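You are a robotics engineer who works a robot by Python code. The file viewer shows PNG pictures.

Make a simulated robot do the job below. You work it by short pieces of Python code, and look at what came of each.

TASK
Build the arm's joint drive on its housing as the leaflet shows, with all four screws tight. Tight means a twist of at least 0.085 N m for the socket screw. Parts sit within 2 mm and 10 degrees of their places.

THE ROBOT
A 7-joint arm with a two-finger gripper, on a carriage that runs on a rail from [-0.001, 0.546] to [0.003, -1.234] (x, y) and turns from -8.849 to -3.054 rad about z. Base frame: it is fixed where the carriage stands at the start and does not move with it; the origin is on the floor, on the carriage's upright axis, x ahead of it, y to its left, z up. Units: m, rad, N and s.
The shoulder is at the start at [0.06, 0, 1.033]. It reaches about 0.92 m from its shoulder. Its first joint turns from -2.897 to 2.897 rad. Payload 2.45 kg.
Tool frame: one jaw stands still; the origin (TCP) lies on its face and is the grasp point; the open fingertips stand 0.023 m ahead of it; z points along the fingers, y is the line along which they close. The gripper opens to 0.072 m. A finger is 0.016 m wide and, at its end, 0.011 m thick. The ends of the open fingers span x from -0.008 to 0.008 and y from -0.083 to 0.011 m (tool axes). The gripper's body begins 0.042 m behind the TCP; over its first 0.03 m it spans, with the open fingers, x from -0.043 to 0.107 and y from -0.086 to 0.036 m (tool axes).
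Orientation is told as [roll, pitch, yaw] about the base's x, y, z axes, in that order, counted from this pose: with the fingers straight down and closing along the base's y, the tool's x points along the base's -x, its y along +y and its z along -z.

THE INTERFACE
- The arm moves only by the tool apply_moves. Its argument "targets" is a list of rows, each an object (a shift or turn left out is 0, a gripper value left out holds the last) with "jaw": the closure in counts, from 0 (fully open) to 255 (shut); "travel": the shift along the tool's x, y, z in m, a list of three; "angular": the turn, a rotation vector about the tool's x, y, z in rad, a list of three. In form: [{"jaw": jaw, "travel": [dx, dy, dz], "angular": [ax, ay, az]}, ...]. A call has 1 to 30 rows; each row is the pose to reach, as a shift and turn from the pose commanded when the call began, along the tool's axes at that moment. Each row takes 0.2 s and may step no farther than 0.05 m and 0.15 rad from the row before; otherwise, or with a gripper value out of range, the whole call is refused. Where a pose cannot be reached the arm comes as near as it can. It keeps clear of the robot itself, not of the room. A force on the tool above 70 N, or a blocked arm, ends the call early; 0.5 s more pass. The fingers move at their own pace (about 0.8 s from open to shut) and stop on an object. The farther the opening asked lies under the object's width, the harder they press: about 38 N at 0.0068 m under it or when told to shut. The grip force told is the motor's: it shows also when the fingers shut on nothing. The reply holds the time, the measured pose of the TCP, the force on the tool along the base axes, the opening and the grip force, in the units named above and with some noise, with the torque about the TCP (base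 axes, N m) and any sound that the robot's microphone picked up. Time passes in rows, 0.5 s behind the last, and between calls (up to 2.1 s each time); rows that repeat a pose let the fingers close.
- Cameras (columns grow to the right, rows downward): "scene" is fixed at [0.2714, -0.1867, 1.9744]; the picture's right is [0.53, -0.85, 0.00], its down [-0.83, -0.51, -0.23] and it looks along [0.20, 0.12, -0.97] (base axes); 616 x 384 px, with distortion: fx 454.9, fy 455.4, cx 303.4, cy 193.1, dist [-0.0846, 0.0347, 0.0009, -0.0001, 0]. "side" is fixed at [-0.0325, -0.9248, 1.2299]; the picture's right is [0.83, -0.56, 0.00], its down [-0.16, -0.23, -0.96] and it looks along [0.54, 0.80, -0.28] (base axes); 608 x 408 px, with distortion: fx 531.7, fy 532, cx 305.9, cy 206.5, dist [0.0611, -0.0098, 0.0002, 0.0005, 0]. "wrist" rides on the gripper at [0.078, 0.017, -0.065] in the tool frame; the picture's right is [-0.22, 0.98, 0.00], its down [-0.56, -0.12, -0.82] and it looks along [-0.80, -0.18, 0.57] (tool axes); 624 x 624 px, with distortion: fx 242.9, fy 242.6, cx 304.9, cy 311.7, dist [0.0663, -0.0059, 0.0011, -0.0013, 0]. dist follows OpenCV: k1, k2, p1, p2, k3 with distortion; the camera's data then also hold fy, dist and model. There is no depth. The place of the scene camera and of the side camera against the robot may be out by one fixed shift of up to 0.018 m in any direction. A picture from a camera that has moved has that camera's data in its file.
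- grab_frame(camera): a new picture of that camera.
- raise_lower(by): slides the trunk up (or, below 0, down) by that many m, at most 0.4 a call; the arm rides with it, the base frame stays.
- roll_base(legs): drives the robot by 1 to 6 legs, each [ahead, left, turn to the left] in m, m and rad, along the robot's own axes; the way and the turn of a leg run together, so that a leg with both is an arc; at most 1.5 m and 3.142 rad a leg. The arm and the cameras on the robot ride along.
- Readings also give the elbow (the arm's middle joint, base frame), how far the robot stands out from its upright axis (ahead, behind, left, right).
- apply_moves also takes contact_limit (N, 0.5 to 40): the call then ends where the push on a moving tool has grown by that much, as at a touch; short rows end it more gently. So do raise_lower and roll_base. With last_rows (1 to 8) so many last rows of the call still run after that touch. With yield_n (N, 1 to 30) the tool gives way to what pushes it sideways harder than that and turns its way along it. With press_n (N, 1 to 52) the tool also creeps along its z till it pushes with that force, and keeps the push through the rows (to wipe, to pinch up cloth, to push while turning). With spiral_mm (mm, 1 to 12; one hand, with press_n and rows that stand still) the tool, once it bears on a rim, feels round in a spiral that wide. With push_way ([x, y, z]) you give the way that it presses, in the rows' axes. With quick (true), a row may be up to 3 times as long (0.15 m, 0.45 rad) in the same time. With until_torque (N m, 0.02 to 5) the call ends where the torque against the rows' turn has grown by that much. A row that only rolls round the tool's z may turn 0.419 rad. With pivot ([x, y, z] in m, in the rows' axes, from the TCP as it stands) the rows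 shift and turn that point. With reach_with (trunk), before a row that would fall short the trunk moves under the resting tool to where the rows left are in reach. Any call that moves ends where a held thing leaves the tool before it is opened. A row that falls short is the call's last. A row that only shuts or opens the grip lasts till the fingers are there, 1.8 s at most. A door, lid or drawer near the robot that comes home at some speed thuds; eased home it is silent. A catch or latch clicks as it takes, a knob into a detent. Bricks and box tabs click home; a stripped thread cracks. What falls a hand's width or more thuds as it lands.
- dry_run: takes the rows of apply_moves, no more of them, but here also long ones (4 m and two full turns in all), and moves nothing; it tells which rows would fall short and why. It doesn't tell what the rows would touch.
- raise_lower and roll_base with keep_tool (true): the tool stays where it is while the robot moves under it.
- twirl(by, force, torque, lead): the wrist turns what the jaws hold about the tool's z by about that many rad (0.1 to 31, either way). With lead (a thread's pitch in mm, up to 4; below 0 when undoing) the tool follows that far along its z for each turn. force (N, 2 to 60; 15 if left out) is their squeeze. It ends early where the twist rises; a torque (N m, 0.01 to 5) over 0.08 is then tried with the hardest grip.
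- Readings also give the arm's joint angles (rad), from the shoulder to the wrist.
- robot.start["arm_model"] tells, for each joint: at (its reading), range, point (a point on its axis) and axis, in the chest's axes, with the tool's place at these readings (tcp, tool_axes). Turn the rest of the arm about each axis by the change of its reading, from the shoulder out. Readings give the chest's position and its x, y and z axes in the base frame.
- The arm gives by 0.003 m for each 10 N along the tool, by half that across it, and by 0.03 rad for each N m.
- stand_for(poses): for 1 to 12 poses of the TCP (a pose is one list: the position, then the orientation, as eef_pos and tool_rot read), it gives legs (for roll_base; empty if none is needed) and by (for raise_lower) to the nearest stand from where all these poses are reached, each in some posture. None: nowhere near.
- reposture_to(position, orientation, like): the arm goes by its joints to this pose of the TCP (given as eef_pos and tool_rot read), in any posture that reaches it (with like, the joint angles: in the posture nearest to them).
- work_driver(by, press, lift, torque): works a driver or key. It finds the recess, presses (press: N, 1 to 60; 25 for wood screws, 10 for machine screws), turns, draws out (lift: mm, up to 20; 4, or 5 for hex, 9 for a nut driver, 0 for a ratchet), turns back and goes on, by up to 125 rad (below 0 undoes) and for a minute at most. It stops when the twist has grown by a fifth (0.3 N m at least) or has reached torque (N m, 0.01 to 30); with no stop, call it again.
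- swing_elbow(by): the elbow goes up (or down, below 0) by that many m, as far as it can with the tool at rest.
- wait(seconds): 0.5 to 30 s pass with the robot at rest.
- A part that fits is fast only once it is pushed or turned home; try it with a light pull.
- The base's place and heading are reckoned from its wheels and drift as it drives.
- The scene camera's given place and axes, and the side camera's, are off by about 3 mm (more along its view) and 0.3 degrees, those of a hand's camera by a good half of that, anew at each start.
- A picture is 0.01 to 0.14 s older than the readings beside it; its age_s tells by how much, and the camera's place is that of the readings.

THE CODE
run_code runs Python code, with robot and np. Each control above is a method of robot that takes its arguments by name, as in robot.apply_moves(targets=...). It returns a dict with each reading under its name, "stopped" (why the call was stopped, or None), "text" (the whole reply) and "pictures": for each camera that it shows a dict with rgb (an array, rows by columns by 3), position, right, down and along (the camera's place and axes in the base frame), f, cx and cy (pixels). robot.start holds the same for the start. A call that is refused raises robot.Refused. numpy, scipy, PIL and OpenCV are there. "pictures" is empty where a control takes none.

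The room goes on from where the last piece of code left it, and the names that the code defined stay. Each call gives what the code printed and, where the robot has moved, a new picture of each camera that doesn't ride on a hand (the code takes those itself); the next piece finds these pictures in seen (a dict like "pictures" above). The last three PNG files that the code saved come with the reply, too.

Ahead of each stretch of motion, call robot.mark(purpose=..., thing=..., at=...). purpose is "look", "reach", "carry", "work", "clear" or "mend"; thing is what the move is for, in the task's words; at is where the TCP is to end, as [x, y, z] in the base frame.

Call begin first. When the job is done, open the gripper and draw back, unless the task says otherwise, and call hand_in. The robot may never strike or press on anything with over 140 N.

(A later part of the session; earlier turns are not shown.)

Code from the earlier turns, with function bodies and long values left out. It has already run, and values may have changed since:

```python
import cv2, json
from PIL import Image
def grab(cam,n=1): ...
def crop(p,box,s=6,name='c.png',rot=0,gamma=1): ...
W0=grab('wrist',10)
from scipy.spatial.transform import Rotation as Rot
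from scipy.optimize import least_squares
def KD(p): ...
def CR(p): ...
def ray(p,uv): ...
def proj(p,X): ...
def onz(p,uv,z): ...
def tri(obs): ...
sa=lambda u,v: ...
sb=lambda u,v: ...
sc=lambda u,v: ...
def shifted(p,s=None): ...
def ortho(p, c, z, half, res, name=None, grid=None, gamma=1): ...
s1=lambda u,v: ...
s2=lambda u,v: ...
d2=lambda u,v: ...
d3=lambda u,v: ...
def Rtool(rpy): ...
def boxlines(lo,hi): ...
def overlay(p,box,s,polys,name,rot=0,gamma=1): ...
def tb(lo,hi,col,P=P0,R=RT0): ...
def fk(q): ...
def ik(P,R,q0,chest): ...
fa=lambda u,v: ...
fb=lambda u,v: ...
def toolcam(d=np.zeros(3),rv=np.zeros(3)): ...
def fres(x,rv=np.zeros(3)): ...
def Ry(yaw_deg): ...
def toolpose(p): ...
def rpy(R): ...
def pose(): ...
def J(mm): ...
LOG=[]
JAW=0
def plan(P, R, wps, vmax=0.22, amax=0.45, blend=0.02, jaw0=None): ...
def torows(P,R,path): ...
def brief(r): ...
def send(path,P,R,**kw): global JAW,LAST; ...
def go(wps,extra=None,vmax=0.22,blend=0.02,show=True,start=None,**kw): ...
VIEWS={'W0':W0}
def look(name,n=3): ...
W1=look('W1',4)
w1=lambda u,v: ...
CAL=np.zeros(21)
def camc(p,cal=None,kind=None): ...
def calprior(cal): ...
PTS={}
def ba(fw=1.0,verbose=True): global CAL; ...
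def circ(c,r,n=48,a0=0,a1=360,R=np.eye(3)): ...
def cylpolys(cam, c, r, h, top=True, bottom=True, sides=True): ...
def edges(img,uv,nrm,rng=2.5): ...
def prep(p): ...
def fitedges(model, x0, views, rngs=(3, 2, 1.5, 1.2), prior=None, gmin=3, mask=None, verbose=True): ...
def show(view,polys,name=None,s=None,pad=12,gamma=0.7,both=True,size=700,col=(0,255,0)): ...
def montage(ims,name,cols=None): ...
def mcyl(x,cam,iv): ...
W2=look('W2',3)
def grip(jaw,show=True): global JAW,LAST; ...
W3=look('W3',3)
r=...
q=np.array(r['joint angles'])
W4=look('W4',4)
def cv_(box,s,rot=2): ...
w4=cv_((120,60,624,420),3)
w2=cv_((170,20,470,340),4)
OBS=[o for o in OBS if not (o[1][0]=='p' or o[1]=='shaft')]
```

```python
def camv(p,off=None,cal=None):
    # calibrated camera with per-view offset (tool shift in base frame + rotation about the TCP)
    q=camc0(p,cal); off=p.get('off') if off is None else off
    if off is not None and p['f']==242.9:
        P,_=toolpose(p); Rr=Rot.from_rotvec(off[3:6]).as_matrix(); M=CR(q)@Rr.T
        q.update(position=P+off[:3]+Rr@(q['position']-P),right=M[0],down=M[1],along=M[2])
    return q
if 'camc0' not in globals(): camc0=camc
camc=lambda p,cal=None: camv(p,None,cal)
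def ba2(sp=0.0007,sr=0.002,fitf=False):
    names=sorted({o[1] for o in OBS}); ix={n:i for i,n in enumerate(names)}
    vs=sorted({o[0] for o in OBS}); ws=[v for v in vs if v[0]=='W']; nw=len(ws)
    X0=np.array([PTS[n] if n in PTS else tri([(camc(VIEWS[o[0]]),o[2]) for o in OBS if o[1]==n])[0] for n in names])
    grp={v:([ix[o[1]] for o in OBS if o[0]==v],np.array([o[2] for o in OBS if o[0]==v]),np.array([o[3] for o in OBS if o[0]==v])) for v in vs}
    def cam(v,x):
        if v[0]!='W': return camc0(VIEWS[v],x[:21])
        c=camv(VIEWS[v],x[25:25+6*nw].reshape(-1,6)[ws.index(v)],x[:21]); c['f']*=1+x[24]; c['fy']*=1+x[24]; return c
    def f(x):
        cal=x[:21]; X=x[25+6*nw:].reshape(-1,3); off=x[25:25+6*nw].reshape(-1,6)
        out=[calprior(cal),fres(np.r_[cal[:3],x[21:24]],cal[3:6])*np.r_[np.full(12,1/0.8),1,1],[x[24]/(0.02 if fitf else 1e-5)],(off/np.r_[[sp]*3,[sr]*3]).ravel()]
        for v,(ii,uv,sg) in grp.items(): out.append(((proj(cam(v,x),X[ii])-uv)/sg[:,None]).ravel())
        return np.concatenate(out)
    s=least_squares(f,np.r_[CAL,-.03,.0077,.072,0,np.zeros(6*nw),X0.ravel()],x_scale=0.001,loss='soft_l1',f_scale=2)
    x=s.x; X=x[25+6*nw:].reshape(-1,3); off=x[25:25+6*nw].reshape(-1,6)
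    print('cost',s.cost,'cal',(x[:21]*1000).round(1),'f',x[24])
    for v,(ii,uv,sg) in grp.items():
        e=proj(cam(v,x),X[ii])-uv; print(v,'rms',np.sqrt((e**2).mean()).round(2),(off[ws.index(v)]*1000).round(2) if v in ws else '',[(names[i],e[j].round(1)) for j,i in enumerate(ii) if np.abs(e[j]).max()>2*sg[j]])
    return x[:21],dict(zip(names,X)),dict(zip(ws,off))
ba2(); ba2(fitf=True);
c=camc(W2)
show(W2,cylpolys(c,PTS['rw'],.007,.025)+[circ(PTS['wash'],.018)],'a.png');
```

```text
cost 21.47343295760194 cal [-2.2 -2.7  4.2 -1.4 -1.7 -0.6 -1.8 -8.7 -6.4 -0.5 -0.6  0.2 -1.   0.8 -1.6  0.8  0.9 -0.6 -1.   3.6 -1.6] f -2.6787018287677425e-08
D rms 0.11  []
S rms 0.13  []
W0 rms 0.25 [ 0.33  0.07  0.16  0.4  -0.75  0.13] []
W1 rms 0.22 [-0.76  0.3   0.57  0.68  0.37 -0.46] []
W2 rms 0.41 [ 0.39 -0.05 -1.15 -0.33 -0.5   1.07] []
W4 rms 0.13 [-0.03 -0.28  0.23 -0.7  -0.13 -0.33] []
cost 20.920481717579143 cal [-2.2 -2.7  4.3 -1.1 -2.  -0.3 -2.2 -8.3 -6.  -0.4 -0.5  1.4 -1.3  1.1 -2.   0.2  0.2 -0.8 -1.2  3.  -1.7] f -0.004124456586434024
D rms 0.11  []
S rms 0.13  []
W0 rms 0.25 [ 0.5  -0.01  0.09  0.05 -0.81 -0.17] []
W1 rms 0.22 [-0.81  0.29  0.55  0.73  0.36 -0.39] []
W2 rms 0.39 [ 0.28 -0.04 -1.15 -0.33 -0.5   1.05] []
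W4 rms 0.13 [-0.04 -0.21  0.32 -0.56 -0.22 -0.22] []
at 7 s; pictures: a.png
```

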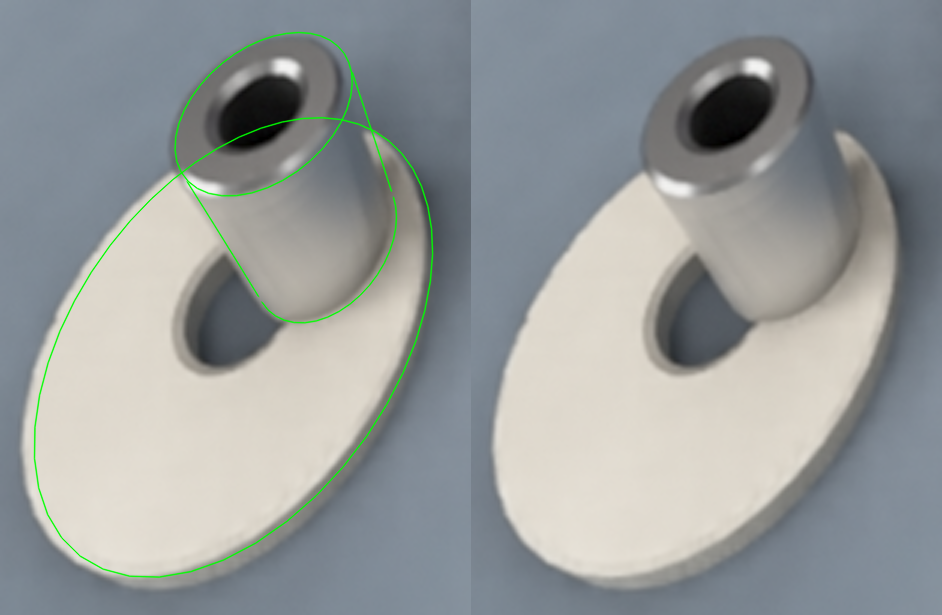

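```python
W4b=look('W4b',4)
print(toolpose(W4)[0],toolpose(W4b)[0],rpy(toolpose(W4)[1]),rpy(toolpose(W4b)[1]),W4['age_s'],W4b['age_s'])
def shiftim(a,b,box):
    x0,y0,x1,y1=box; A=a['rgb'][y0:y1,x0:x1].mean(2).astype(np.float32); B=b['rgb'][y0:y1,x0:x1].mean(2).astype(np.float32)
    M=np.eye(2,3,dtype=np.float32); cv2.findTransformECC(A,B,M,cv2.MOTION_TRANSLATION,(3,100,1e-6),None,1); return M[:,2]
for box in [(210,140,270,240),(480,80,580,180),(380,230,480,330)]: print(shiftim(W4,W4b,box), shiftim(W2,W3,box))
print(LOG[-1])
```

```text
[ 0.5115 -0.2211  0.9678] [ 0.5115 -0.2211  0.9678] [-0.1328  0.1307  0.0279] [-0.1328  0.1307  0.0279] 0.035 0.035
[-0.0032 -0.0007] [-0.1292  0.7915]
[-0.0035 -0.0017] [-1.1929 -0.6702]
[0.0004 0.0016] [ 0.2477 -0.6997]
time_s: 7.1
eef_pos: [0.5122, -0.2219, 0.9672]
tool_rot: [-0.004, 0.002, 0.0]
ft_force: [0.4, 0.3, -1.4]
ft_torque: [0.01, -0.05, 0.03]
width: 0.0127
finger_force: 32.7
joint angles: [0.459, 0.565, 0.007, 1.805, -0.246, 0.899, -0.682]
elbow: [0.2825, -0.1099, 1.3536]
joints allow a turn about the tool's z of: [5.76, -2.793]
trunk travel left (down, up): [-0.516, 0.074]
robot x, y, heading: [-0.0013, 0.0007, -0.002]
stands out: [0.576, 0.228, 0.756, 1.445]
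chest position: [0.0007, 0.0008, 1.0331]
chest axes: [[1.0, 0.0, -0.0001], [0.0, 1.0, 0.0], [0.0001, 0.0, 1.0]]
at 7 s; pictures: none, as the robot has not moved
```

```python
cal_,pts_,off_=ba2()
CAL=cal_; PTS.update(pts_)
for v in off_: VIEWS[v]['off']=off_[v]
# gripper mask (pixels hidden by the hand), from tool-frame boxes
def gmask(p,width,extra=None):
    cam=toolcam(CAL[:3],CAL[3:6]); m=np.zeros((624,624),np.uint8)
    bx=[((-.0085,-.0005,-.05),(.0085,.0135,.0235)),((-.0095,-.0005,-.05),(.0095,.0165,.003)),((-.0085,-width-.0135,-.05),(.0085,-width+.0005,.0235)),((-.0095,-width-.0165,-.05),(.0095,-width+.0005,.003))]
    for lo,hi in bx+(extra or []):
        c=np.array([[x,y,z] for x in (lo[0],hi[0]) for y in (lo[1],hi[1]) for z in (lo[2],hi[2])]); cv2.fillConvexPoly(m,cv2.convexHull(np.round(proj(cam,c)).astype(np.int32)),1)
    cv2.fillConvexPoly(m,np.array([[0,430],[40,412],[380,377],[420,390],[460,560],[470,624],[0,624]],np.int32),1)
    return cv2.dilate(m,np.ones((5,5),np.uint8))
HP=dict(cx=0.5417,cy=-0.1943,yaw=0.4,z=0.8995,Rp=0.046,rp=0.0027,hp=0.026,a=0.052,rpost=0.007,hpost=0.036,rs=0.004,hs=0.037,half=0.068)
HK=list(HP)
def hpos(H,dx,dy,dz=0):
    c,s=np.cos(np.radians(H['yaw'])),np.sin(np.radians(H['yaw'])); return np.array([H['cx']+c*dx-s*dy,H['cy']+s*dx+c*dy,H['z']+dz])
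def pinpos(H,deg,dz=0): return hpos(H,H['Rp']*np.cos(np.radians(deg)),H['Rp']*np.sin(np.radians(deg)),dz)
POSTS={'A':(-1,1),'B':(-1,-1),'C':(1,-1),'D':(1,1)}
def postpos(H,k): return hpos(H,POSTS[k][0]*H['a'],POSTS[k][1]*H['a'],H['hpost'])
def hmodel(H,cam,pins=range(0,360,45),shaft=True):
    out=[]
    for k in POSTS:
        c=postpos(H,k); out+=cylpolys(cam,c,H['rpost'],H['hpost'],top=False)+[circ(c,H['rpost']-0.0005,32)]
    for d in pins: out+=cylpolys(cam,pinpos(H,d,H['hp']-.001),H['rp'],H['hp']-.001,top=False)
    h=H['half']; cs=[hpos(H,*c) for c in [(-h,-h),(h,-h),(h,h),(-h,h),(-h,-h)]]
    out+=[np.linspace(cs[i],cs[i+1],40) for i in range(4)]
    return out
ims=[show(v,hmodel(HP,camc(v)),both=False,size=900) for v in (W4,W1)]
montage(ims,'a.png')
```

```text
cost 21.47343295760194 cal [-2.2 -2.7  4.2 -1.4 -1.7 -0.6 -1.8 -8.7 -6.4 -0.5 -0.6  0.2 -1.   0.8 -1.6  0.8  0.9 -0.6 -1.   3.6 -1.6] f -2.6787018287677425e-08
D rms 0.11  []
S rms 0.13  []
W0 rms 0.25 [ 0.33  0.07  0.16  0.4  -0.75  0.13] []
W1 rms 0.22 [-0.76  0.3   0.57  0.68  0.37 -0.46] []
W2 rms 0.41 [ 0.39 -0.05 -1.15 -0.33 -0.5   1.07] []
W4 rms 0.13 [-0.03 -0.28  0.23 -0.7  -0.13 -0.33] []
at 7 s; pictures: a.png
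```

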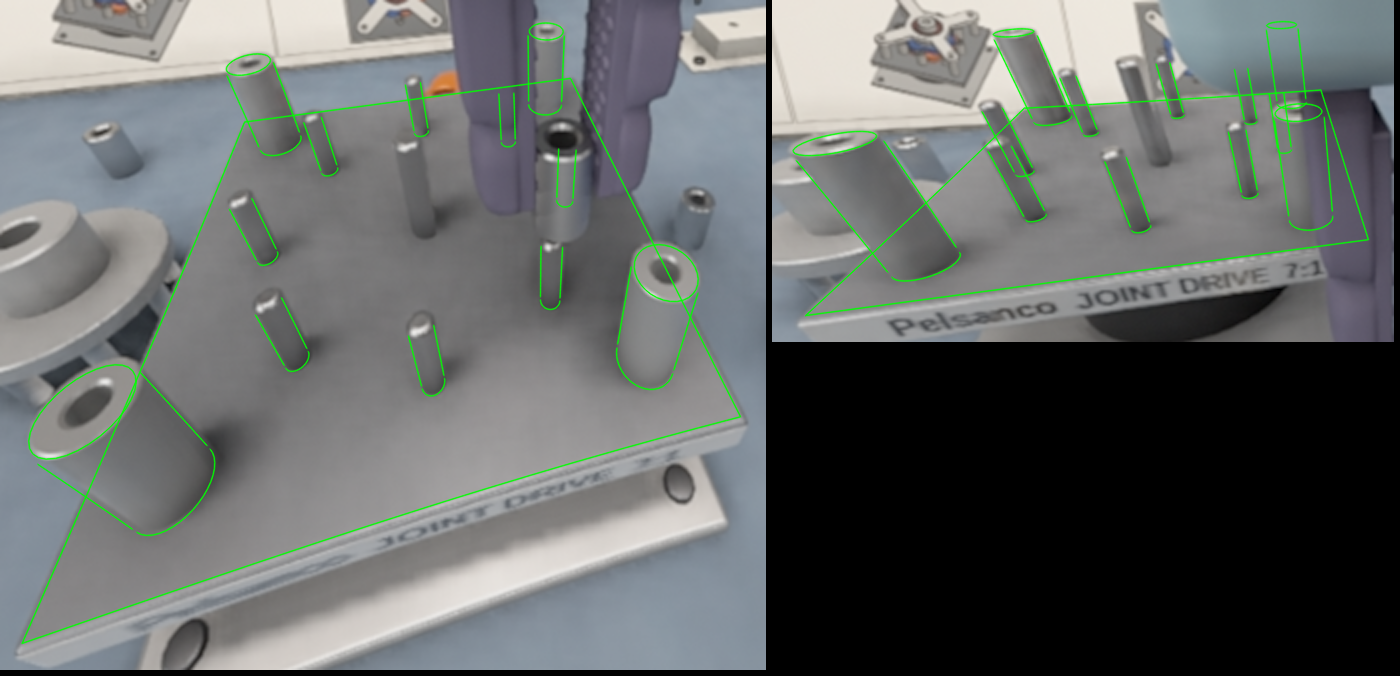

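```python
rollbox=[((-.008,-.0145,.008),(.008,.0005,.037))]
def mk(ms): return lambda uv,iv:1.0-ms[iv][np.clip(np.round(uv[:,1]).astype(int),0,623),np.clip(np.round(uv[:,0]).astype(int),0,623)]
ms=[gmask(W4,.0127,rollbox),gmask(W1,.0235)]
fk_=['cx','cy','yaw','z','Rp','rp','a','rpost','hpost']
def hm(x,cam,iv):
    H=dict(HP); H.update(zip(fk_,x[:len(fk_)]))
    out=hmodel(H,cam)[:-4]
    if iv==1: out=[o+x[-3:] for o in out]
    return out
x=fitedges(hm,[HP[k] for k in fk_]+[0,0,0],[W4,W1],mask=mk(ms),prior=lambda y:np.r_[y[-3:]/0.0003,(y[6]-0.052)/0.0001])
HP.update(zip(fk_,x)); print(HP)
# held roller in the tool frame
TC=dict(W4); TC.pop('off',None)
def intool(p):
    P,R=toolpose(p); o=p.get('off')
    if o is not None: R=Rot.from_rotvec(o[3:]).as_matrix()@R; P=P+o[:3]
    return P,R
def heldcyl(view,c,r,h,**kw):
    P,R=intool(view); cam=toolcam(CAL[:3],CAL[3:6])
    c2=dict(position=np.array([cam['position'][0],cam['position'][1],-cam['position'][2]]))
    return [P+(pl*[1,1,-1])@R.T for pl in cylpolys(c2,np.array(c)*[1,1,-1],r,h,**kw)]
def rollmodel(view):
    def m(x,cam,iv):
        return heldcyl(view,x[:3],.007,.025,top=False,bottom=False)[:]+heldcyl(view,x[:3]+[0,0,0],.0065,.025,top='far',bottom=False,sides=False)+heldcyl(view,x[:3],.007,x[3],top=False,sides=False)+heldcyl(view,x[:3]+[0,0,.0008],.003,.025,top=True,bottom=False,sides=False)
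    return m
m=rollmodel(W4)
print(intool(W3),PTS['r2'])
x0=np.array([0,-.0065,.0098,.0245])
show(W4,m(x0,None,0)+cylpolys(camc(W4),pinpos(HP,225,.025),HP['rp'],.025),'a.png',size=800)
show(W4,hmodel(HP,camc(W4)),'b.png',both=False,size=1500);
```

```text
fit [ 0.5422 -0.1946  0.2527  0.899   0.046   0.0029  0.052   0.0069  0.0369 -0.0003  0.0004  0.0003] n 977 med px 0.14
{'cx': np.float64(0.5421492657852265), 'cy': np.float64(-0.1945876866469252), 'yaw': np.float64(0.25271276232216117), 'z': np.float64(0.8990245383386957), 'Rp': np.float64(0.04596650633672553), 'rp': np.float64(0.0029303088954143316), 'hp': 0.026, 'a': np.float64(0.05200182327632514), 'rpost': np.float64(0.00695328425378129), 'hpost': np.float64(0.036862938341810356), 'rs': 0.004, 'hs': 0.037, 'half': 0.068}
(array([ 0.4356, -0.2605,  0.8759]), array([[-1.    ,  0.0007,  0.0055],
       [ 0.0007,  1.    ,  0.0034],
       [-0.0055,  0.0034, -1.    ]])) [ 0.4339 -0.2684  0.8663]
at 7 s; pictures: a.png, b.png
```

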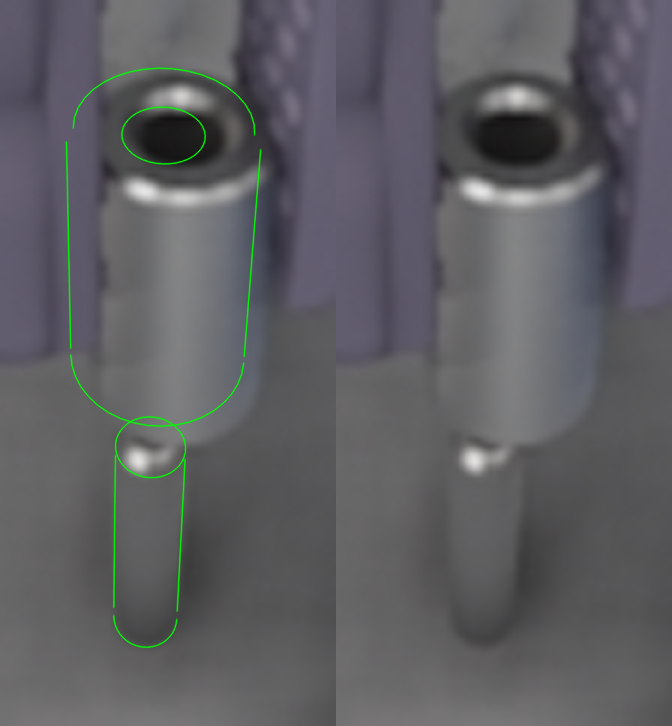

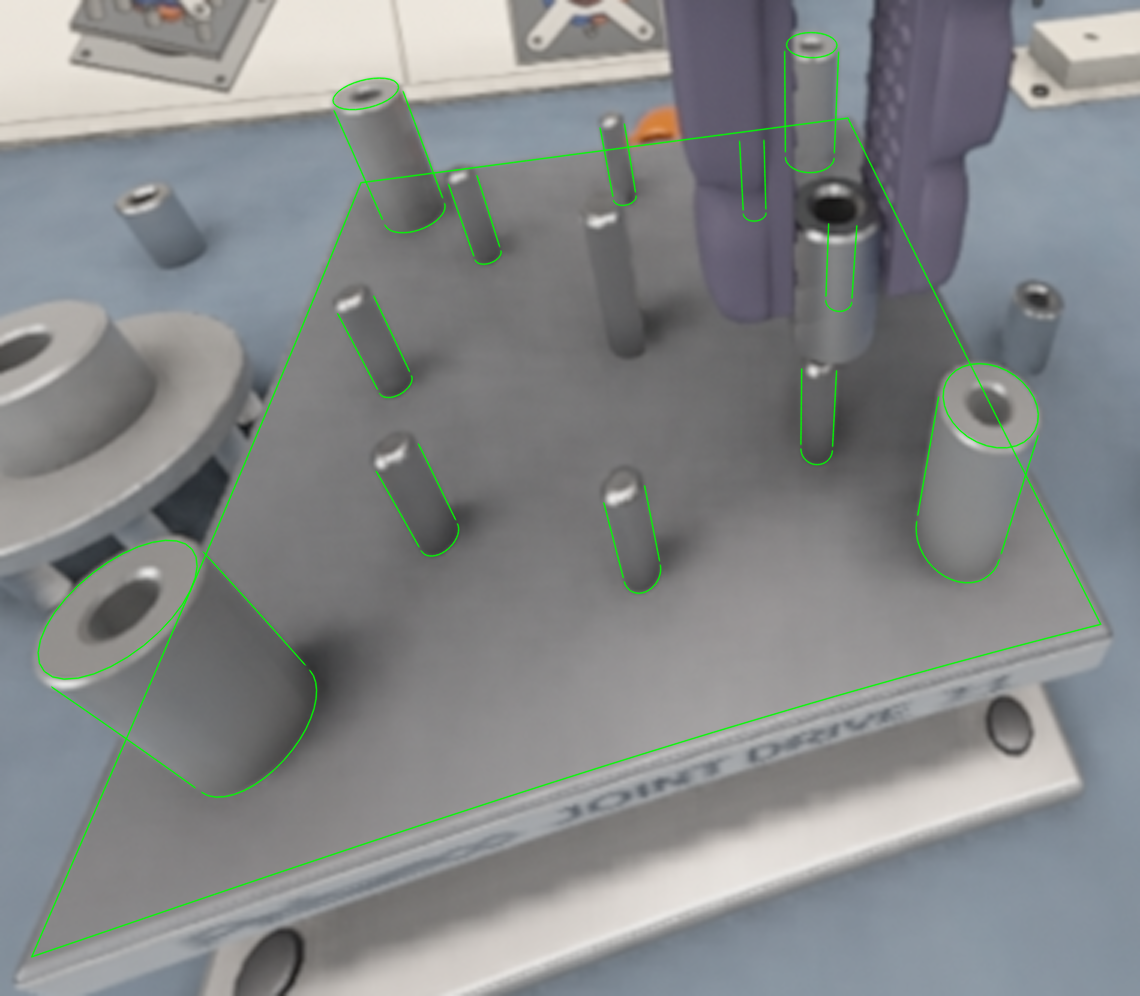

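```python
def rollmodel(view):
    def m(x,cam,iv):
        s=heldcyl(view,x[:3],.007,x[3],top=False,bottom=False)
        return s+heldcyl(view,x[:3],.0066,.025,top='far',bottom=False,sides=False)+heldcyl(view,x[:3],.0066,x[3],top=False,sides=False)+heldcyl(view,x[:3]+[0,0,.0008],x[4],.025,top=True,bottom=False,sides=False)
    return m
fm=gmask(W4,0.0127); fm2=np.zeros_like(fm); fm2[:,303:]=1
m=rollmodel(W4)
for zt in (.009,.010,.011):
    x=fitedges(m,[0.0,-.0073,zt,.026,.0032],[W4],prior=lambda y:(y[2]-zt)/0.00001,mask=mk([fm2]))
x=fitedges(m,[0.0,-.0073,.010,.026,.0032],[W4],mask=mk([fm2]))
x=fitedges(m,[0.0,-.0073,.010,.026,.0032],[W4],prior=lambda y:(y[2]-.010)/0.00001,mask=mk([fm2]))
Dn=grab('side',6)
a=show(W4,m(x,None,0)+cylpolys(camc(W4),pinpos(HP,225,.025),HP['rp'],.025),size=800)
P,R=intool(W4)
b=show(Dn,cylpolys(camc(Dn),P+R@x[:3],.007,x[3])+cylpolys(camc(Dn),pinpos(HP,225,.025),HP['rp'],.025),size=800)
montage([a,b],'a.png')
print(P+R@(x[:3]+[0,0,x[3]]),pinpos(HP,225,.026))
```

```text
fit [ 0.0014 -0.0075  0.009   0.0267  0.0032] n 83 med px 0.19
fit [ 0.0004 -0.0078  0.01    0.0272  0.0032] n 82 med px 0.18
fit [-0.0007 -0.0081  0.011   0.0277  0.0032] n 82 med px 0.17
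fit [-0.0007 -0.0082  0.011   0.0277  0.0032] n 82 med px 0.17
fit [ 0.0004 -0.0078  0.01    0.0272  0.0032] n 82 med px 0.18
[ 0.511  -0.2293  0.9309] [ 0.5098 -0.2272  0.925 ]
at 7 s; pictures: a.png
```

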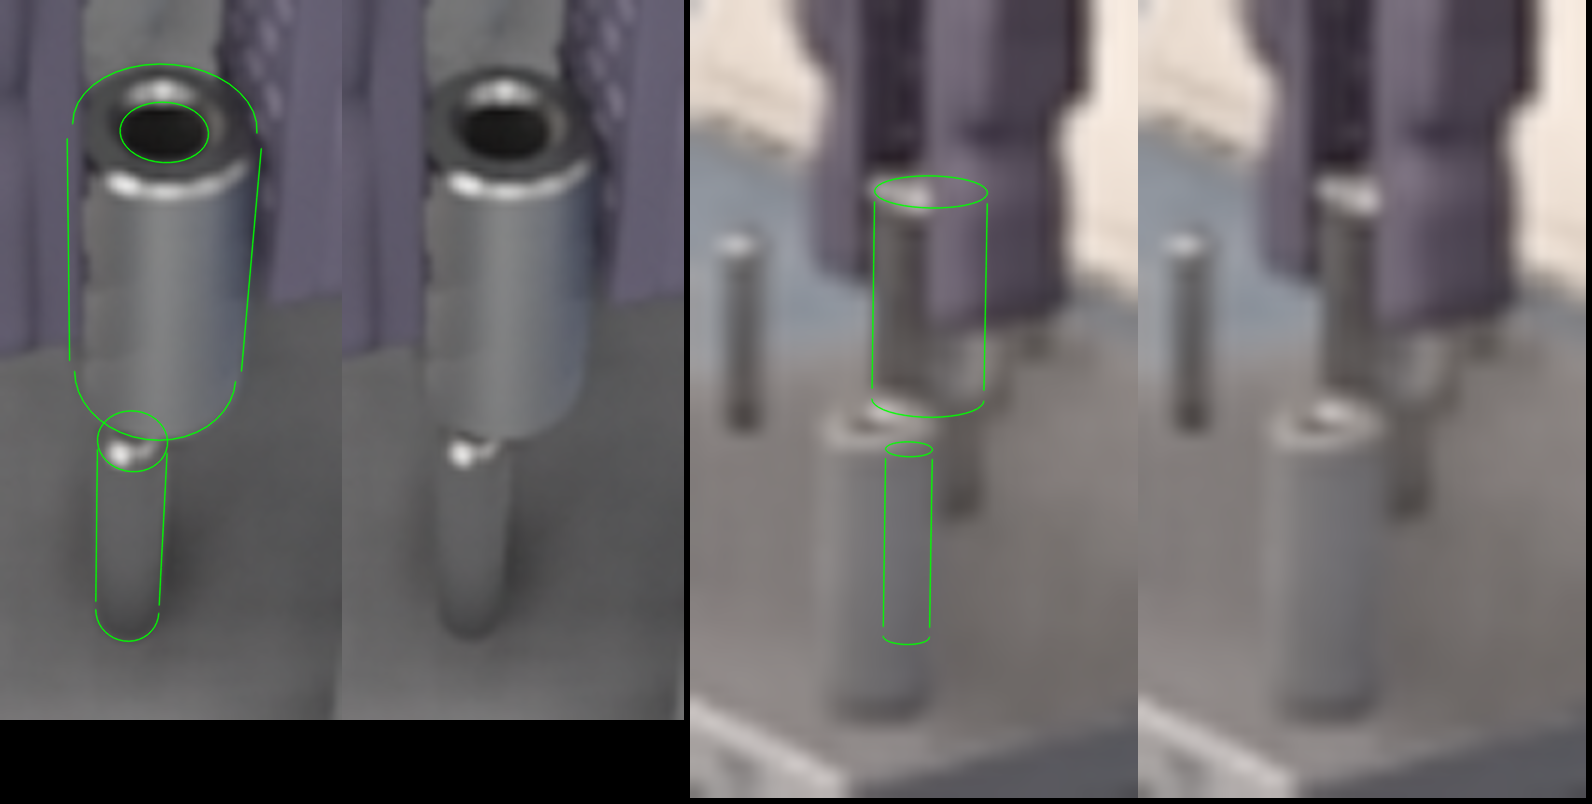

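```python
def enh(p,box,s,name=None,rot=2,lo=1,hi=99):
    c=p['rgb'][box[1]:box[3],box[0]:box[2]].astype(np.float32); a,b=np.percentile(c,[lo,hi])
    c=cv2.resize(c,None,fx=s,fy=s,interpolation=cv2.INTER_CUBIC); c=np.clip((c-a)/(b-a)*255,0,255).astype(np.uint8)
    if rot: c=np.ascontiguousarray(np.rot90(c,rot))
    if name: Image.fromarray(c).save(name)
    return c
def mr(x,cam,iv):
    c=x[:3]+(x[6:9] if iv==1 else 0)
    return cylpolys(cam,c-[0,0,.0005],x[3],x[4]-.001,top=False,bottom=False)+cylpolys(cam,c,x[3]-.0005,x[4],top='far',sides=False)+[circ(c-[0,0,.0008],x[5],30)]
x=fitedges(mr,np.r_[PTS['rw'],.007,.025,.003,0,0,0],[W1,W3],prior=lambda y:np.r_[(y[2]-0.8722)/0.00001,y[6:9]/0.002])
a=show(W1,mr(x,camc(W1),0),size=700); b=show(W3,mr(x,camc(W3),1),size=700)
montage([a,b],'a.png',1)
montage([enh(W4,(262,195,322,300),10),enh(W3,(262,195,322,300),10)],'b.png')
```

```text
fit [ 0.4007 -0.224   0.8722  0.007   0.0275  0.0033  0.0009  0.0008 -0.0002] n 194 med px 0.24
at 7 s; pictures: a.png, b.png
```

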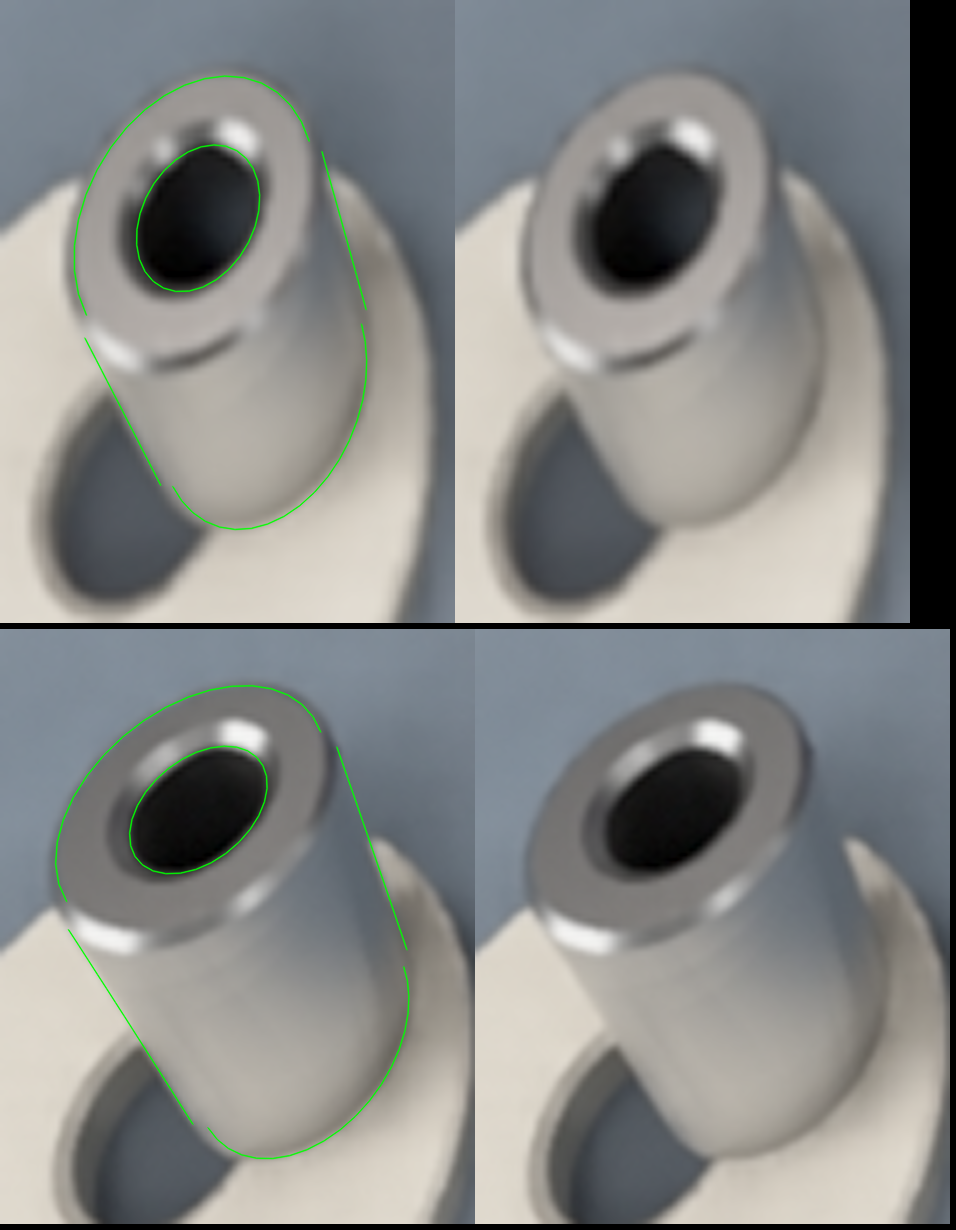

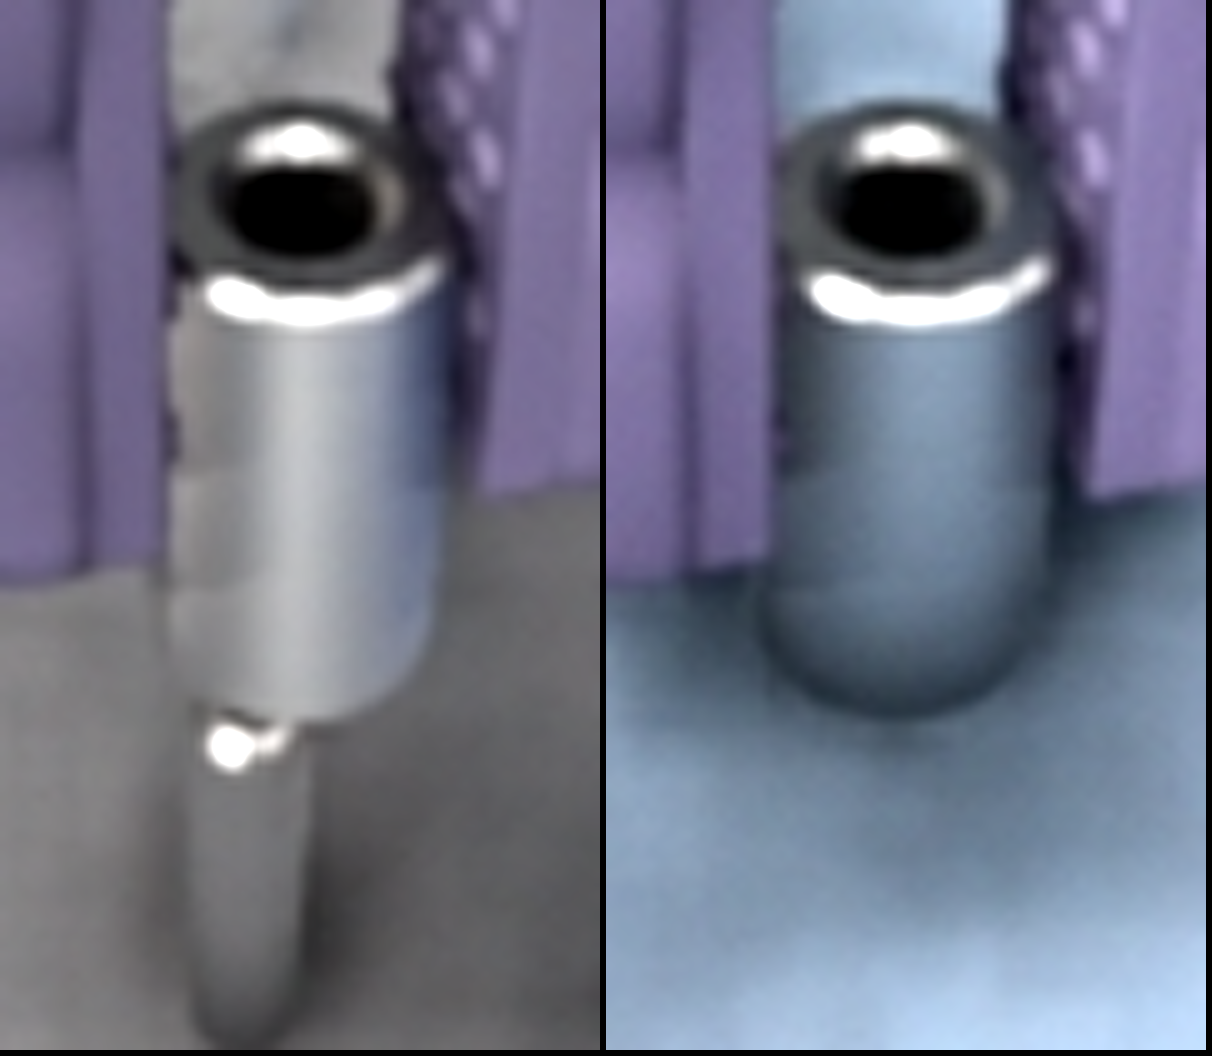

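```python
P,R=pose()
d=np.array([-0.0010,0.0020,0])
robot.mark(purpose='carry',thing='roller 1',at=(P+d+[0,0,-0.032]).round(4).tolist())
r=go([{'p':P+d+[0,0,-0.002],'v':0.012,'b':0.0005},{'p':P+d+[0,0,-0.008],'v':0.015},{'p':P+d+[0,0,-0.0325],'v':0.025}],contact_limit=8)
print(r['text'])
W5=look('W5',3)
crop(W5,(170,100,470,340),4,'a.png',rot=2,gamma=0.8);
```

```text
9 rows t=9.2 F=[1.6, -1.8, 6.8] T=[-0.06, 0.01, -0.01] w=0.0127 gf=33.5 stop=None | at [ 0.5121 -0.2192  0.9356] [-0.22 -0.11  0.07] err mm [ 1.59 -0.04  0.25]
time_s: 9.2
eef_pos: [0.51, -0.2189, 0.9355]
tool_rot: [-0.002, -0.001, -0.002]
ft_force: [1.6, -1.8, 6.8]
ft_torque: [-0.06, 0.01, -0.01]
width: 0.0127
finger_force: 33.5
joint angles: [0.456, 0.614, 0.007, 1.84, -0.218, 0.796, -0.649]
elbow: [0.301, -0.118, 1.343]
joints allow a turn about the tool's z of: [5.76, -2.967]
trunk travel left (down, up): [-0.516, 0.074]
robot x, y, heading: [-0.0013, 0.0007, -0.002]
stands out: [0.574, 0.228, 0.756, 1.445]
chest position: [0.0004, 0.0007, 1.0332]
chest axes: [[1.0, -0.0001, 0.0002], [0.0001, 1.0, 0.0], [-0.0002, 0.0, 1.0]]
at 9 s; pictures: scene, side, a.png
```

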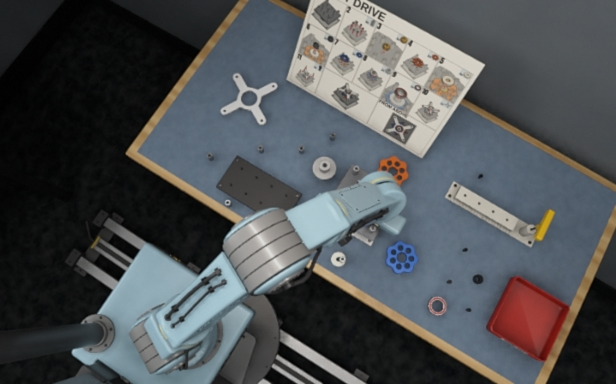

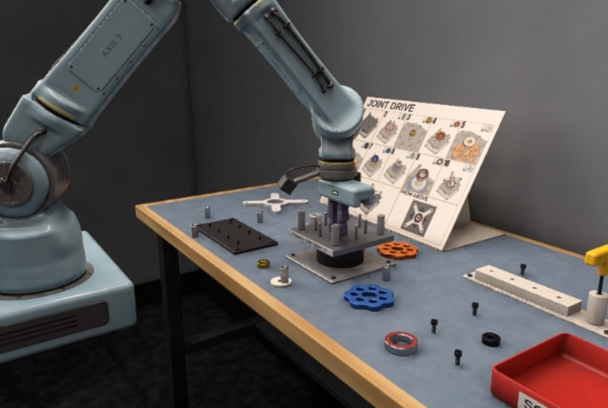

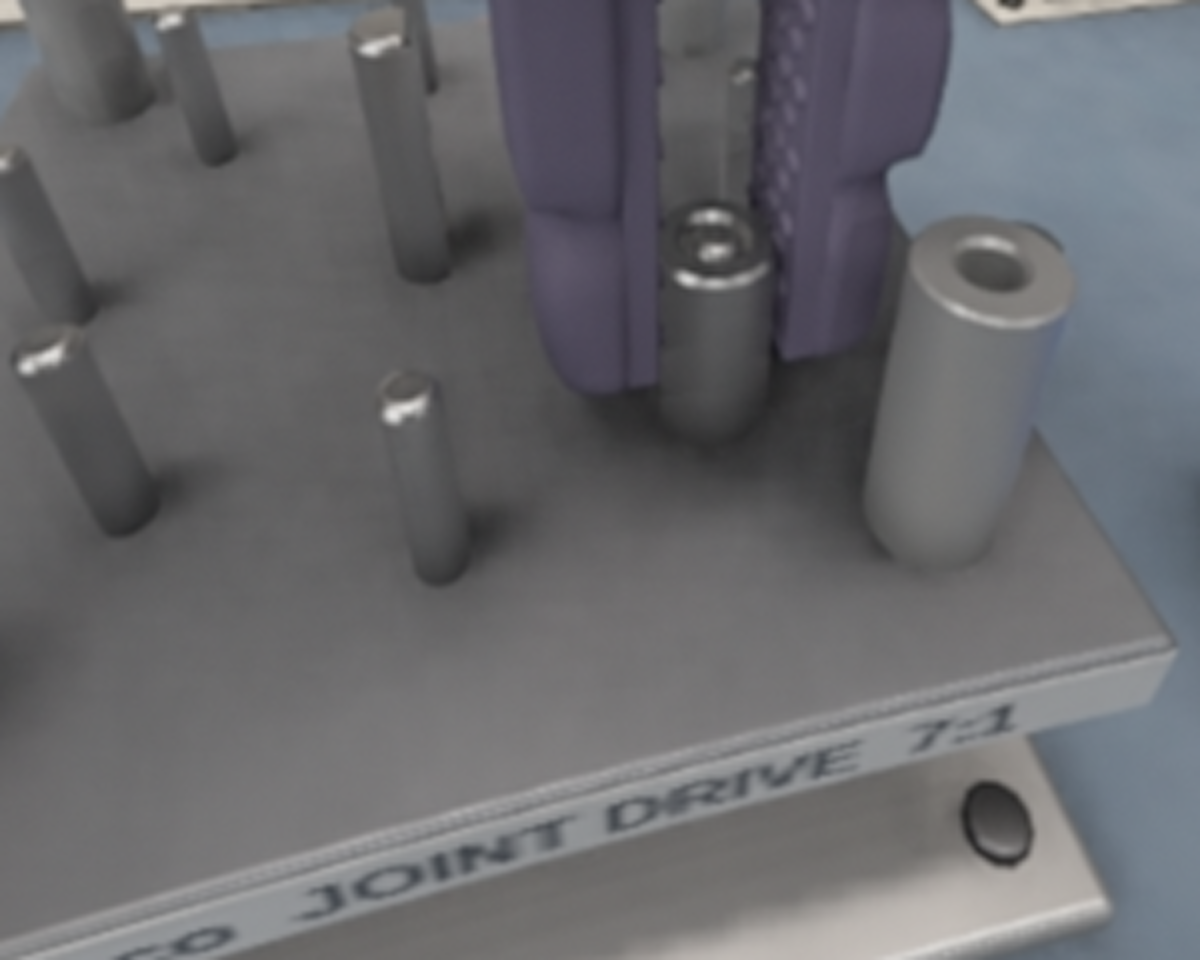

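```python
HP['hp']=0.0265; HP['rp']=0.003; HP['rpost']=0.007
PLACED=[225]
def hmodel2(cam):
    H=HP; out=[]
    for k in POSTS:
        c=postpos(H,k); out+=cylpolys(cam,c-[0,0,.0005],H['rpost'],H['hpost']-.0005,top=False)+[circ(c,H['rpost']-0.0005,32)]
    for d in range(0,360,45):
        if d in PLACED: out+=cylpolys(cam,pinpos(H,d,.027),.0066,.027,top='far',bottom=False,sides=False)
        else: out+=cylpolys(cam,pinpos(H,d,H['hp']-.001),H['rp'],H['hp']-.001,top=False)
    return out
def locate(view,width,extra=None,model=None,rngs=(4,2.5,1.5,1.2),sr=0.002,verbose=True,off0=None):
    # find the true hand pose in this view from the housing
    model=model or hmodel2
    view.pop('off',None); P,R=toolpose(view); m=gmask(view,width,extra); base=model(camc(view))
    def mm(x,cam,iv):
        Rr=Rot.from_rotvec(x[3:]).as_matrix(); return [(pl-P-x[:3])@Rr+P for pl in base]
    x=fitedges(mm,np.zeros(6) if off0 is None else off0,[view],rngs=rngs,mask=mk([m]),prior=lambda y:np.r_[y[:3]/0.003,y[3:]/sr]*0.5,verbose=verbose)
    view['off']=x; P,R=intool(view)
    if verbose: print('true pose',P,rpy(R).round(2))
    return P,R
for v in (W4,W5):
    locate(v,.0127,rollbox)
q=np.array(LAST['joint angles']); print(fk(q)[0]+[0,0,1.033],rpy(fk(q)[1]))
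P,R=intool(W5); print('roller in tool',R.T@(pinpos(HP,225,.027)-P))
show(W5,hmodel2(camc(W5)),'b.png',both=False,size=1500);
```

```text
fit [-0.0001 -0.0004  0.0001  0.0013 -0.0002 -0.0002] n 471 med px 0.15
true pose [ 0.5115 -0.2215  0.9679] [-0.06  0.12  0.01]
fit [-0.0019 -0.     -0.0002  0.0006  0.0011 -0.0005] n 440 med px 0.16
true pose [ 0.5102 -0.2192  0.9354] [-0.19 -0.05  0.04]
[ 0.5107 -0.2187  0.935 ] [-0.2225 -0.0958 -0.0084]
roller in tool [ 0.0004 -0.008   0.0094]
at 9 s; pictures: b.png
```

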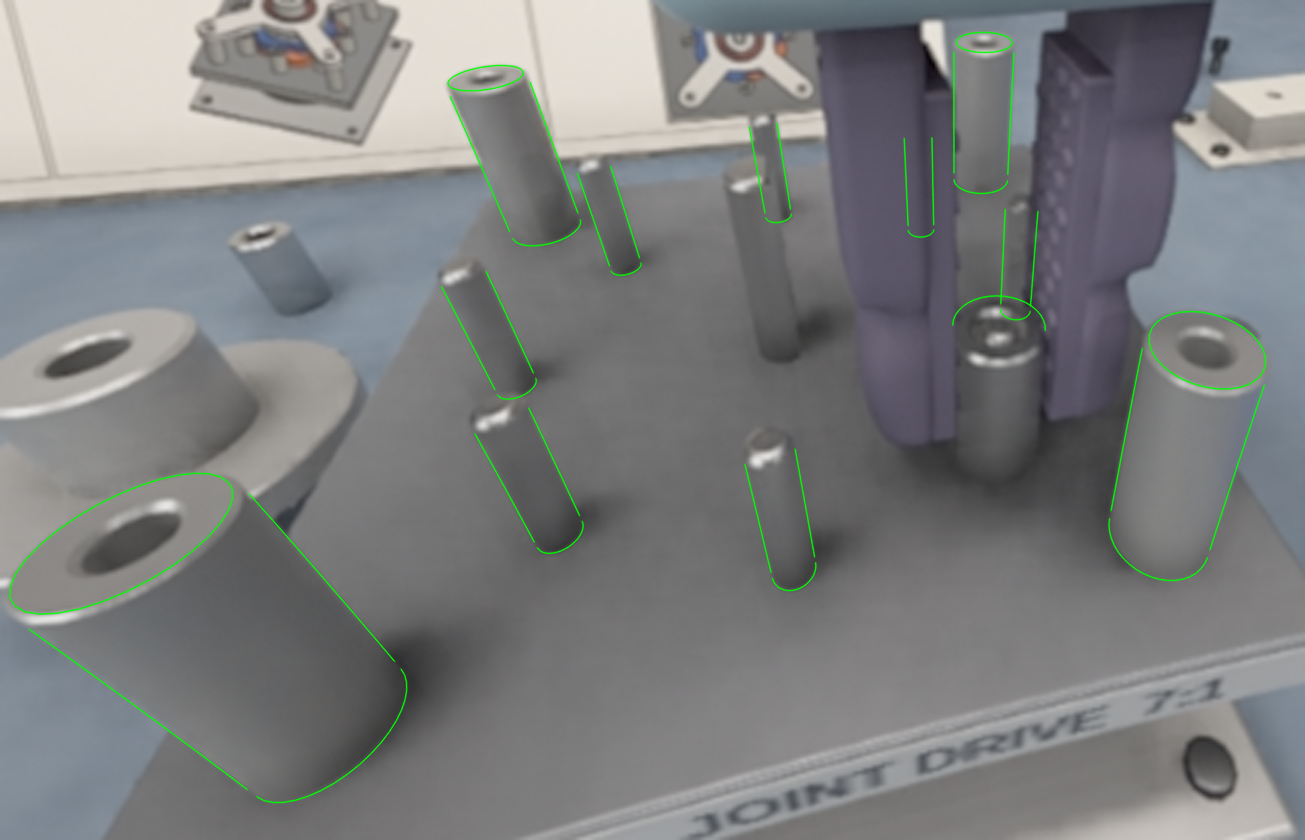

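```python
PCORR=np.array([-0.0011,-0.0013,-0.0001])
def pose(r=None):
    r=r or LAST
    p,R,_=fk(np.array(r['joint angles'])); A=np.array(r['chest axes']).T; u,s,vt=np.linalg.svd(A); A=u@vt
    u,s,vt=np.linalg.svd(A@R)
    return np.array(r['chest position'])+A@p+PCORR,u@vt
def look(name,n=3):
    v=grab('wrist',n); P,R=pose(); Pc,Rc=toolpose(v)
    v['off']=np.r_[P-Pc,Rot.from_matrix(R@Rc.T).as_rotvec()]; v['width']=LAST['width']; v['fk']=(P,R); VIEWS[name]=v; return v
def locate(view,extra=None,model=None,rngs=(3,2,1.5,1.2),sr=0.0015,verbose=True):
    model=model or hmodel2
    P,R=view['fk']; Pc,Rc=toolpose(view); view['off']=np.r_[P-Pc,Rot.from_matrix(R@Rc.T).as_rotvec()]
    m=gmask(view,view['width'],extra); base=model(camc(view))
    def mm(x,cam,iv):
        Rr=Rot.from_rotvec(x[3:]).as_matrix(); return [(pl-P-x[:3])@Rr+P for pl in base]
    x=fitedges(mm,np.zeros(6),[view],rngs=rngs,mask=mk([m]),prior=lambda y:np.r_[y[:3]/0.002,y[3:]/sr]*0.5,verbose=verbose)
    P2=P+x[:3]; R2=Rot.from_rotvec(x[3:]).as_matrix()@R
    view['off']=np.r_[P2-Pc,Rot.from_matrix(R2@Rc.T).as_rotvec()]
    return P2,R2
def rollpolys(cam,c,h=.027):
    c=np.array(c)
    return cylpolys(cam,c-[0,0,.0005],.007,h-.001,top=False,bottom=False)+cylpolys(cam,c,.0066,h,top='far',sides=False)+[circ(c-[0,0,.0008],.0032,30)]
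def fitroller(view,c,rngs=(4,2.5,1.5,1.2)):
    m=gmask(view,view['width']); x=fitedges(lambda x,cam,iv:rollpolys(cam,np.r_[x,c[2]]),c[:2],[view],rngs=rngs,mask=mk([m]))
    return np.r_[x,c[2]]
def reach_roller(c,label,first=None,zc=0.974):
    P,R=pose(); c=np.array(c); g=c+[0,0.0078+0.0022,0.0098]
    robot.mark(purpose='clear',thing='placed roller',at=(P+[0,.0012,zc-P[2]]).round(4).tolist())
    grip(J(23),show=False)
    robot.mark(purpose='reach',thing=label,at=g.round(4).tolist())
    return go([{'p':P+[0,.0012,.003],'v':.04,'b':.001},{'p':[P[0],P[1]+.0012,zc+.006],'R':Ry(0),'b':.012},{'p':[g[0],g[1]+.001,zc+.006],'b':.04,'jaw':J(24)},{'p':g+[0,.001,.022],'b':.005},{'p':g,'v':.06}],extra=[J(24)])
print(pose())
c=np.array([0.4007,-0.2240,0.8722])
r=reach_roller(c,'roller 2')
V=look('W6'); c2=fitroller(V,c); P,R=pose(); print(c2, R.T@(c2-P))
montage([show(V,rollpolys(camc(V),c2),size=500),crop(V,(150,0,624,400),2,None,rot=2,gamma=.8)],'a.png')
```

```text
(array([ 0.51  , -0.2194,  0.9352]), array([[-1.    ,  0.0003,  0.0019],
       [ 0.0002,  1.    , -0.0039],
       [-0.0019, -0.0039, -1.    ]]))
11 rows t=12.6 F=[-0.1, 0.7, 0.9] T=[0.0, 0.02, 0.02] w=0.0234 gf=0.0 stop=None | at [ 0.4008 -0.2133  0.8796] [ 0.02 -0.07 -0.01] err mm [ 0.07  0.7  -2.42]
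fit [ 0.3996 -0.2237] n 82 med px 0.36
[ 0.3996 -0.2237  0.8722] [ 0.0012 -0.0104  0.0074]
at 13 s; pictures: scene, side, a.png
```

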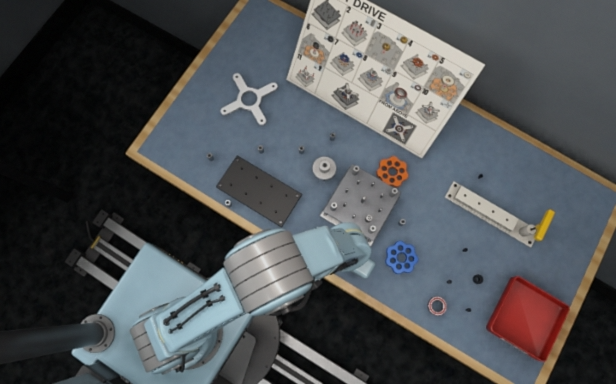

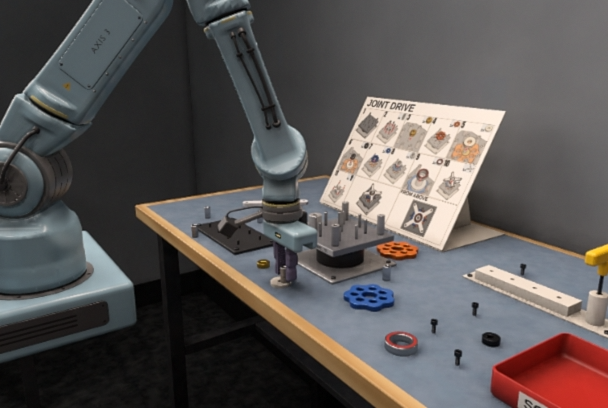

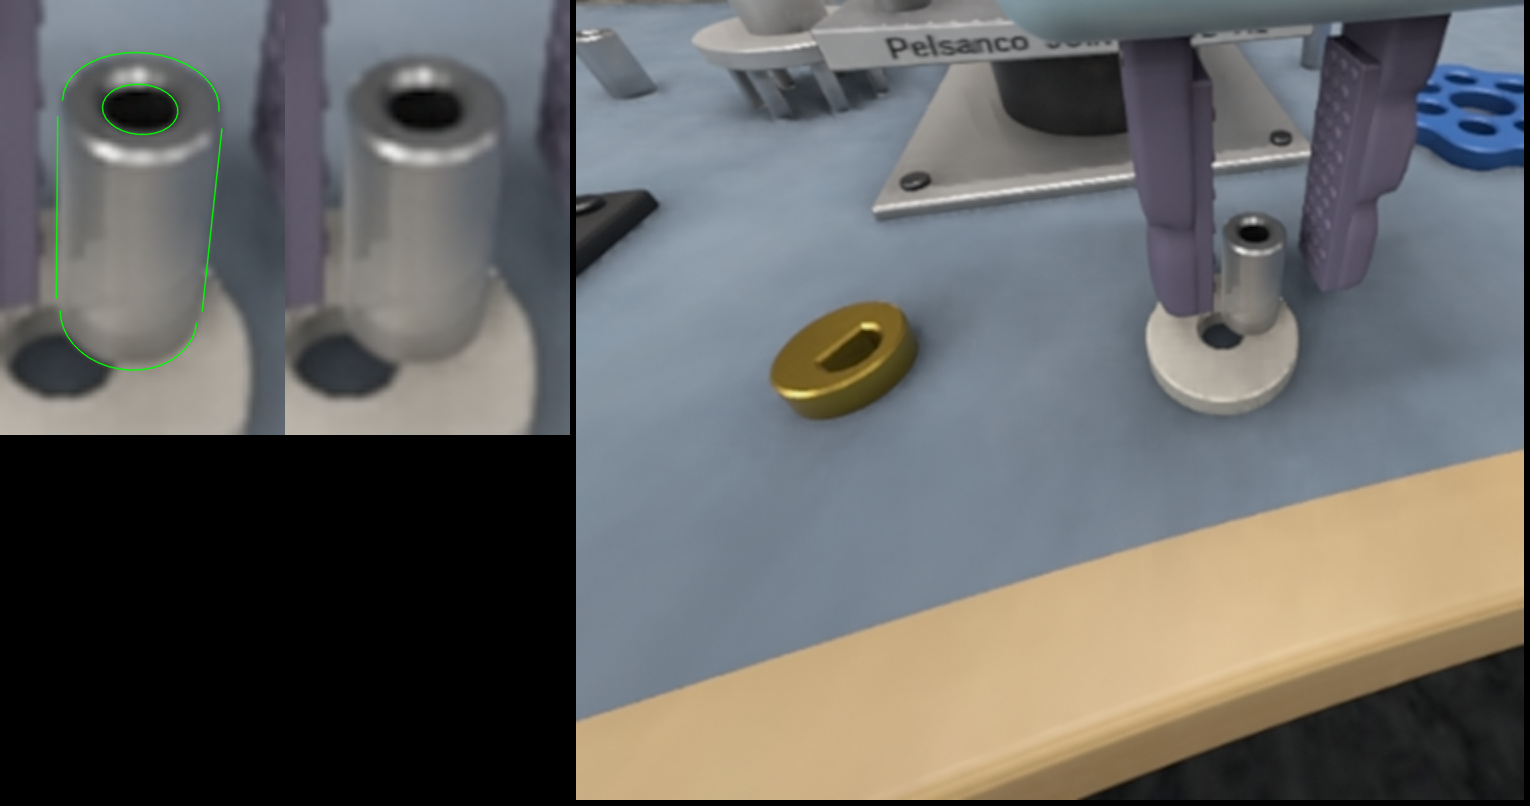

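```python
CMD=(np.array([0.4004,-0.2131,0.8801]),pose()[1])
V=VIEWS['W6']; m=gmask(V,V['width'])
x=fitedges(lambda x,cam,iv:rollpolys(cam,x[:3],x[3]),np.r_[c2,.027],[V],mask=mk([m]),prior=lambda y:(y[2]-0.8715)/.00001)
x=fitedges(lambda x,cam,iv:rollpolys(cam,x[:3],.027),np.r_[c2],[V],mask=mk([m]))
# set FK poses on the earlier views
W1['fk']=None
W3['off']=np.r_[np.array([0.4361,-0.2607,0.8748])-toolpose(W3)[0],0,0,0]
W2['off']=np.r_[np.array([0.4361,-0.2607,0.8748])-toolpose(W2)[0],0,0,0]
x=fitedges(lambda x,cam,iv:rollpolys(cam,x[:3],x[3]),np.r_[c2,.027],[V,W3,W1],mask=mk([m,0*m,0*m]))
def wm(x,cam,iv): return cylpolys(cam,x[:3],x[3]-.0004,x[4],top=True,bottom=False,sides=False)+cylpolys(cam,x[:3],x[3]-.0004,x[4],top=False,sides=False)+[circ(x[:3]-[0,0,.0007],x[5],24)]
xw=fitedges(wm,np.r_[0.399,-0.2163,0.844,.018,.005,.0045],[V,W3,W1],mask=mk([m,0*m,0*m]))
montage([show(v,rollpolys(camc(v),x[:3],x[3])+wm(xw,camc(v),0),size=600,both=False) for v in (V,W3,W1)],'a.png')
montage([ortho(camc(v),(0.4105,-0.1342),0.8485,0.018,0.00006,grid=0.005) for v in (V,W1,W0)],'b.png')
```

```text
fit [ 0.4002 -0.224   0.8715  0.0266] n 82 med px 0.21
fit [ 0.401  -0.2243  0.8708] n 82 med px 0.18
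fit [ 0.4008 -0.224   0.871   0.0268] n 218 med px 0.36
fit [ 0.3995 -0.216   0.8434  0.0184  0.0045  0.0054] n 157 med px 0.26
at 13 s; pictures: a.png, b.png
```

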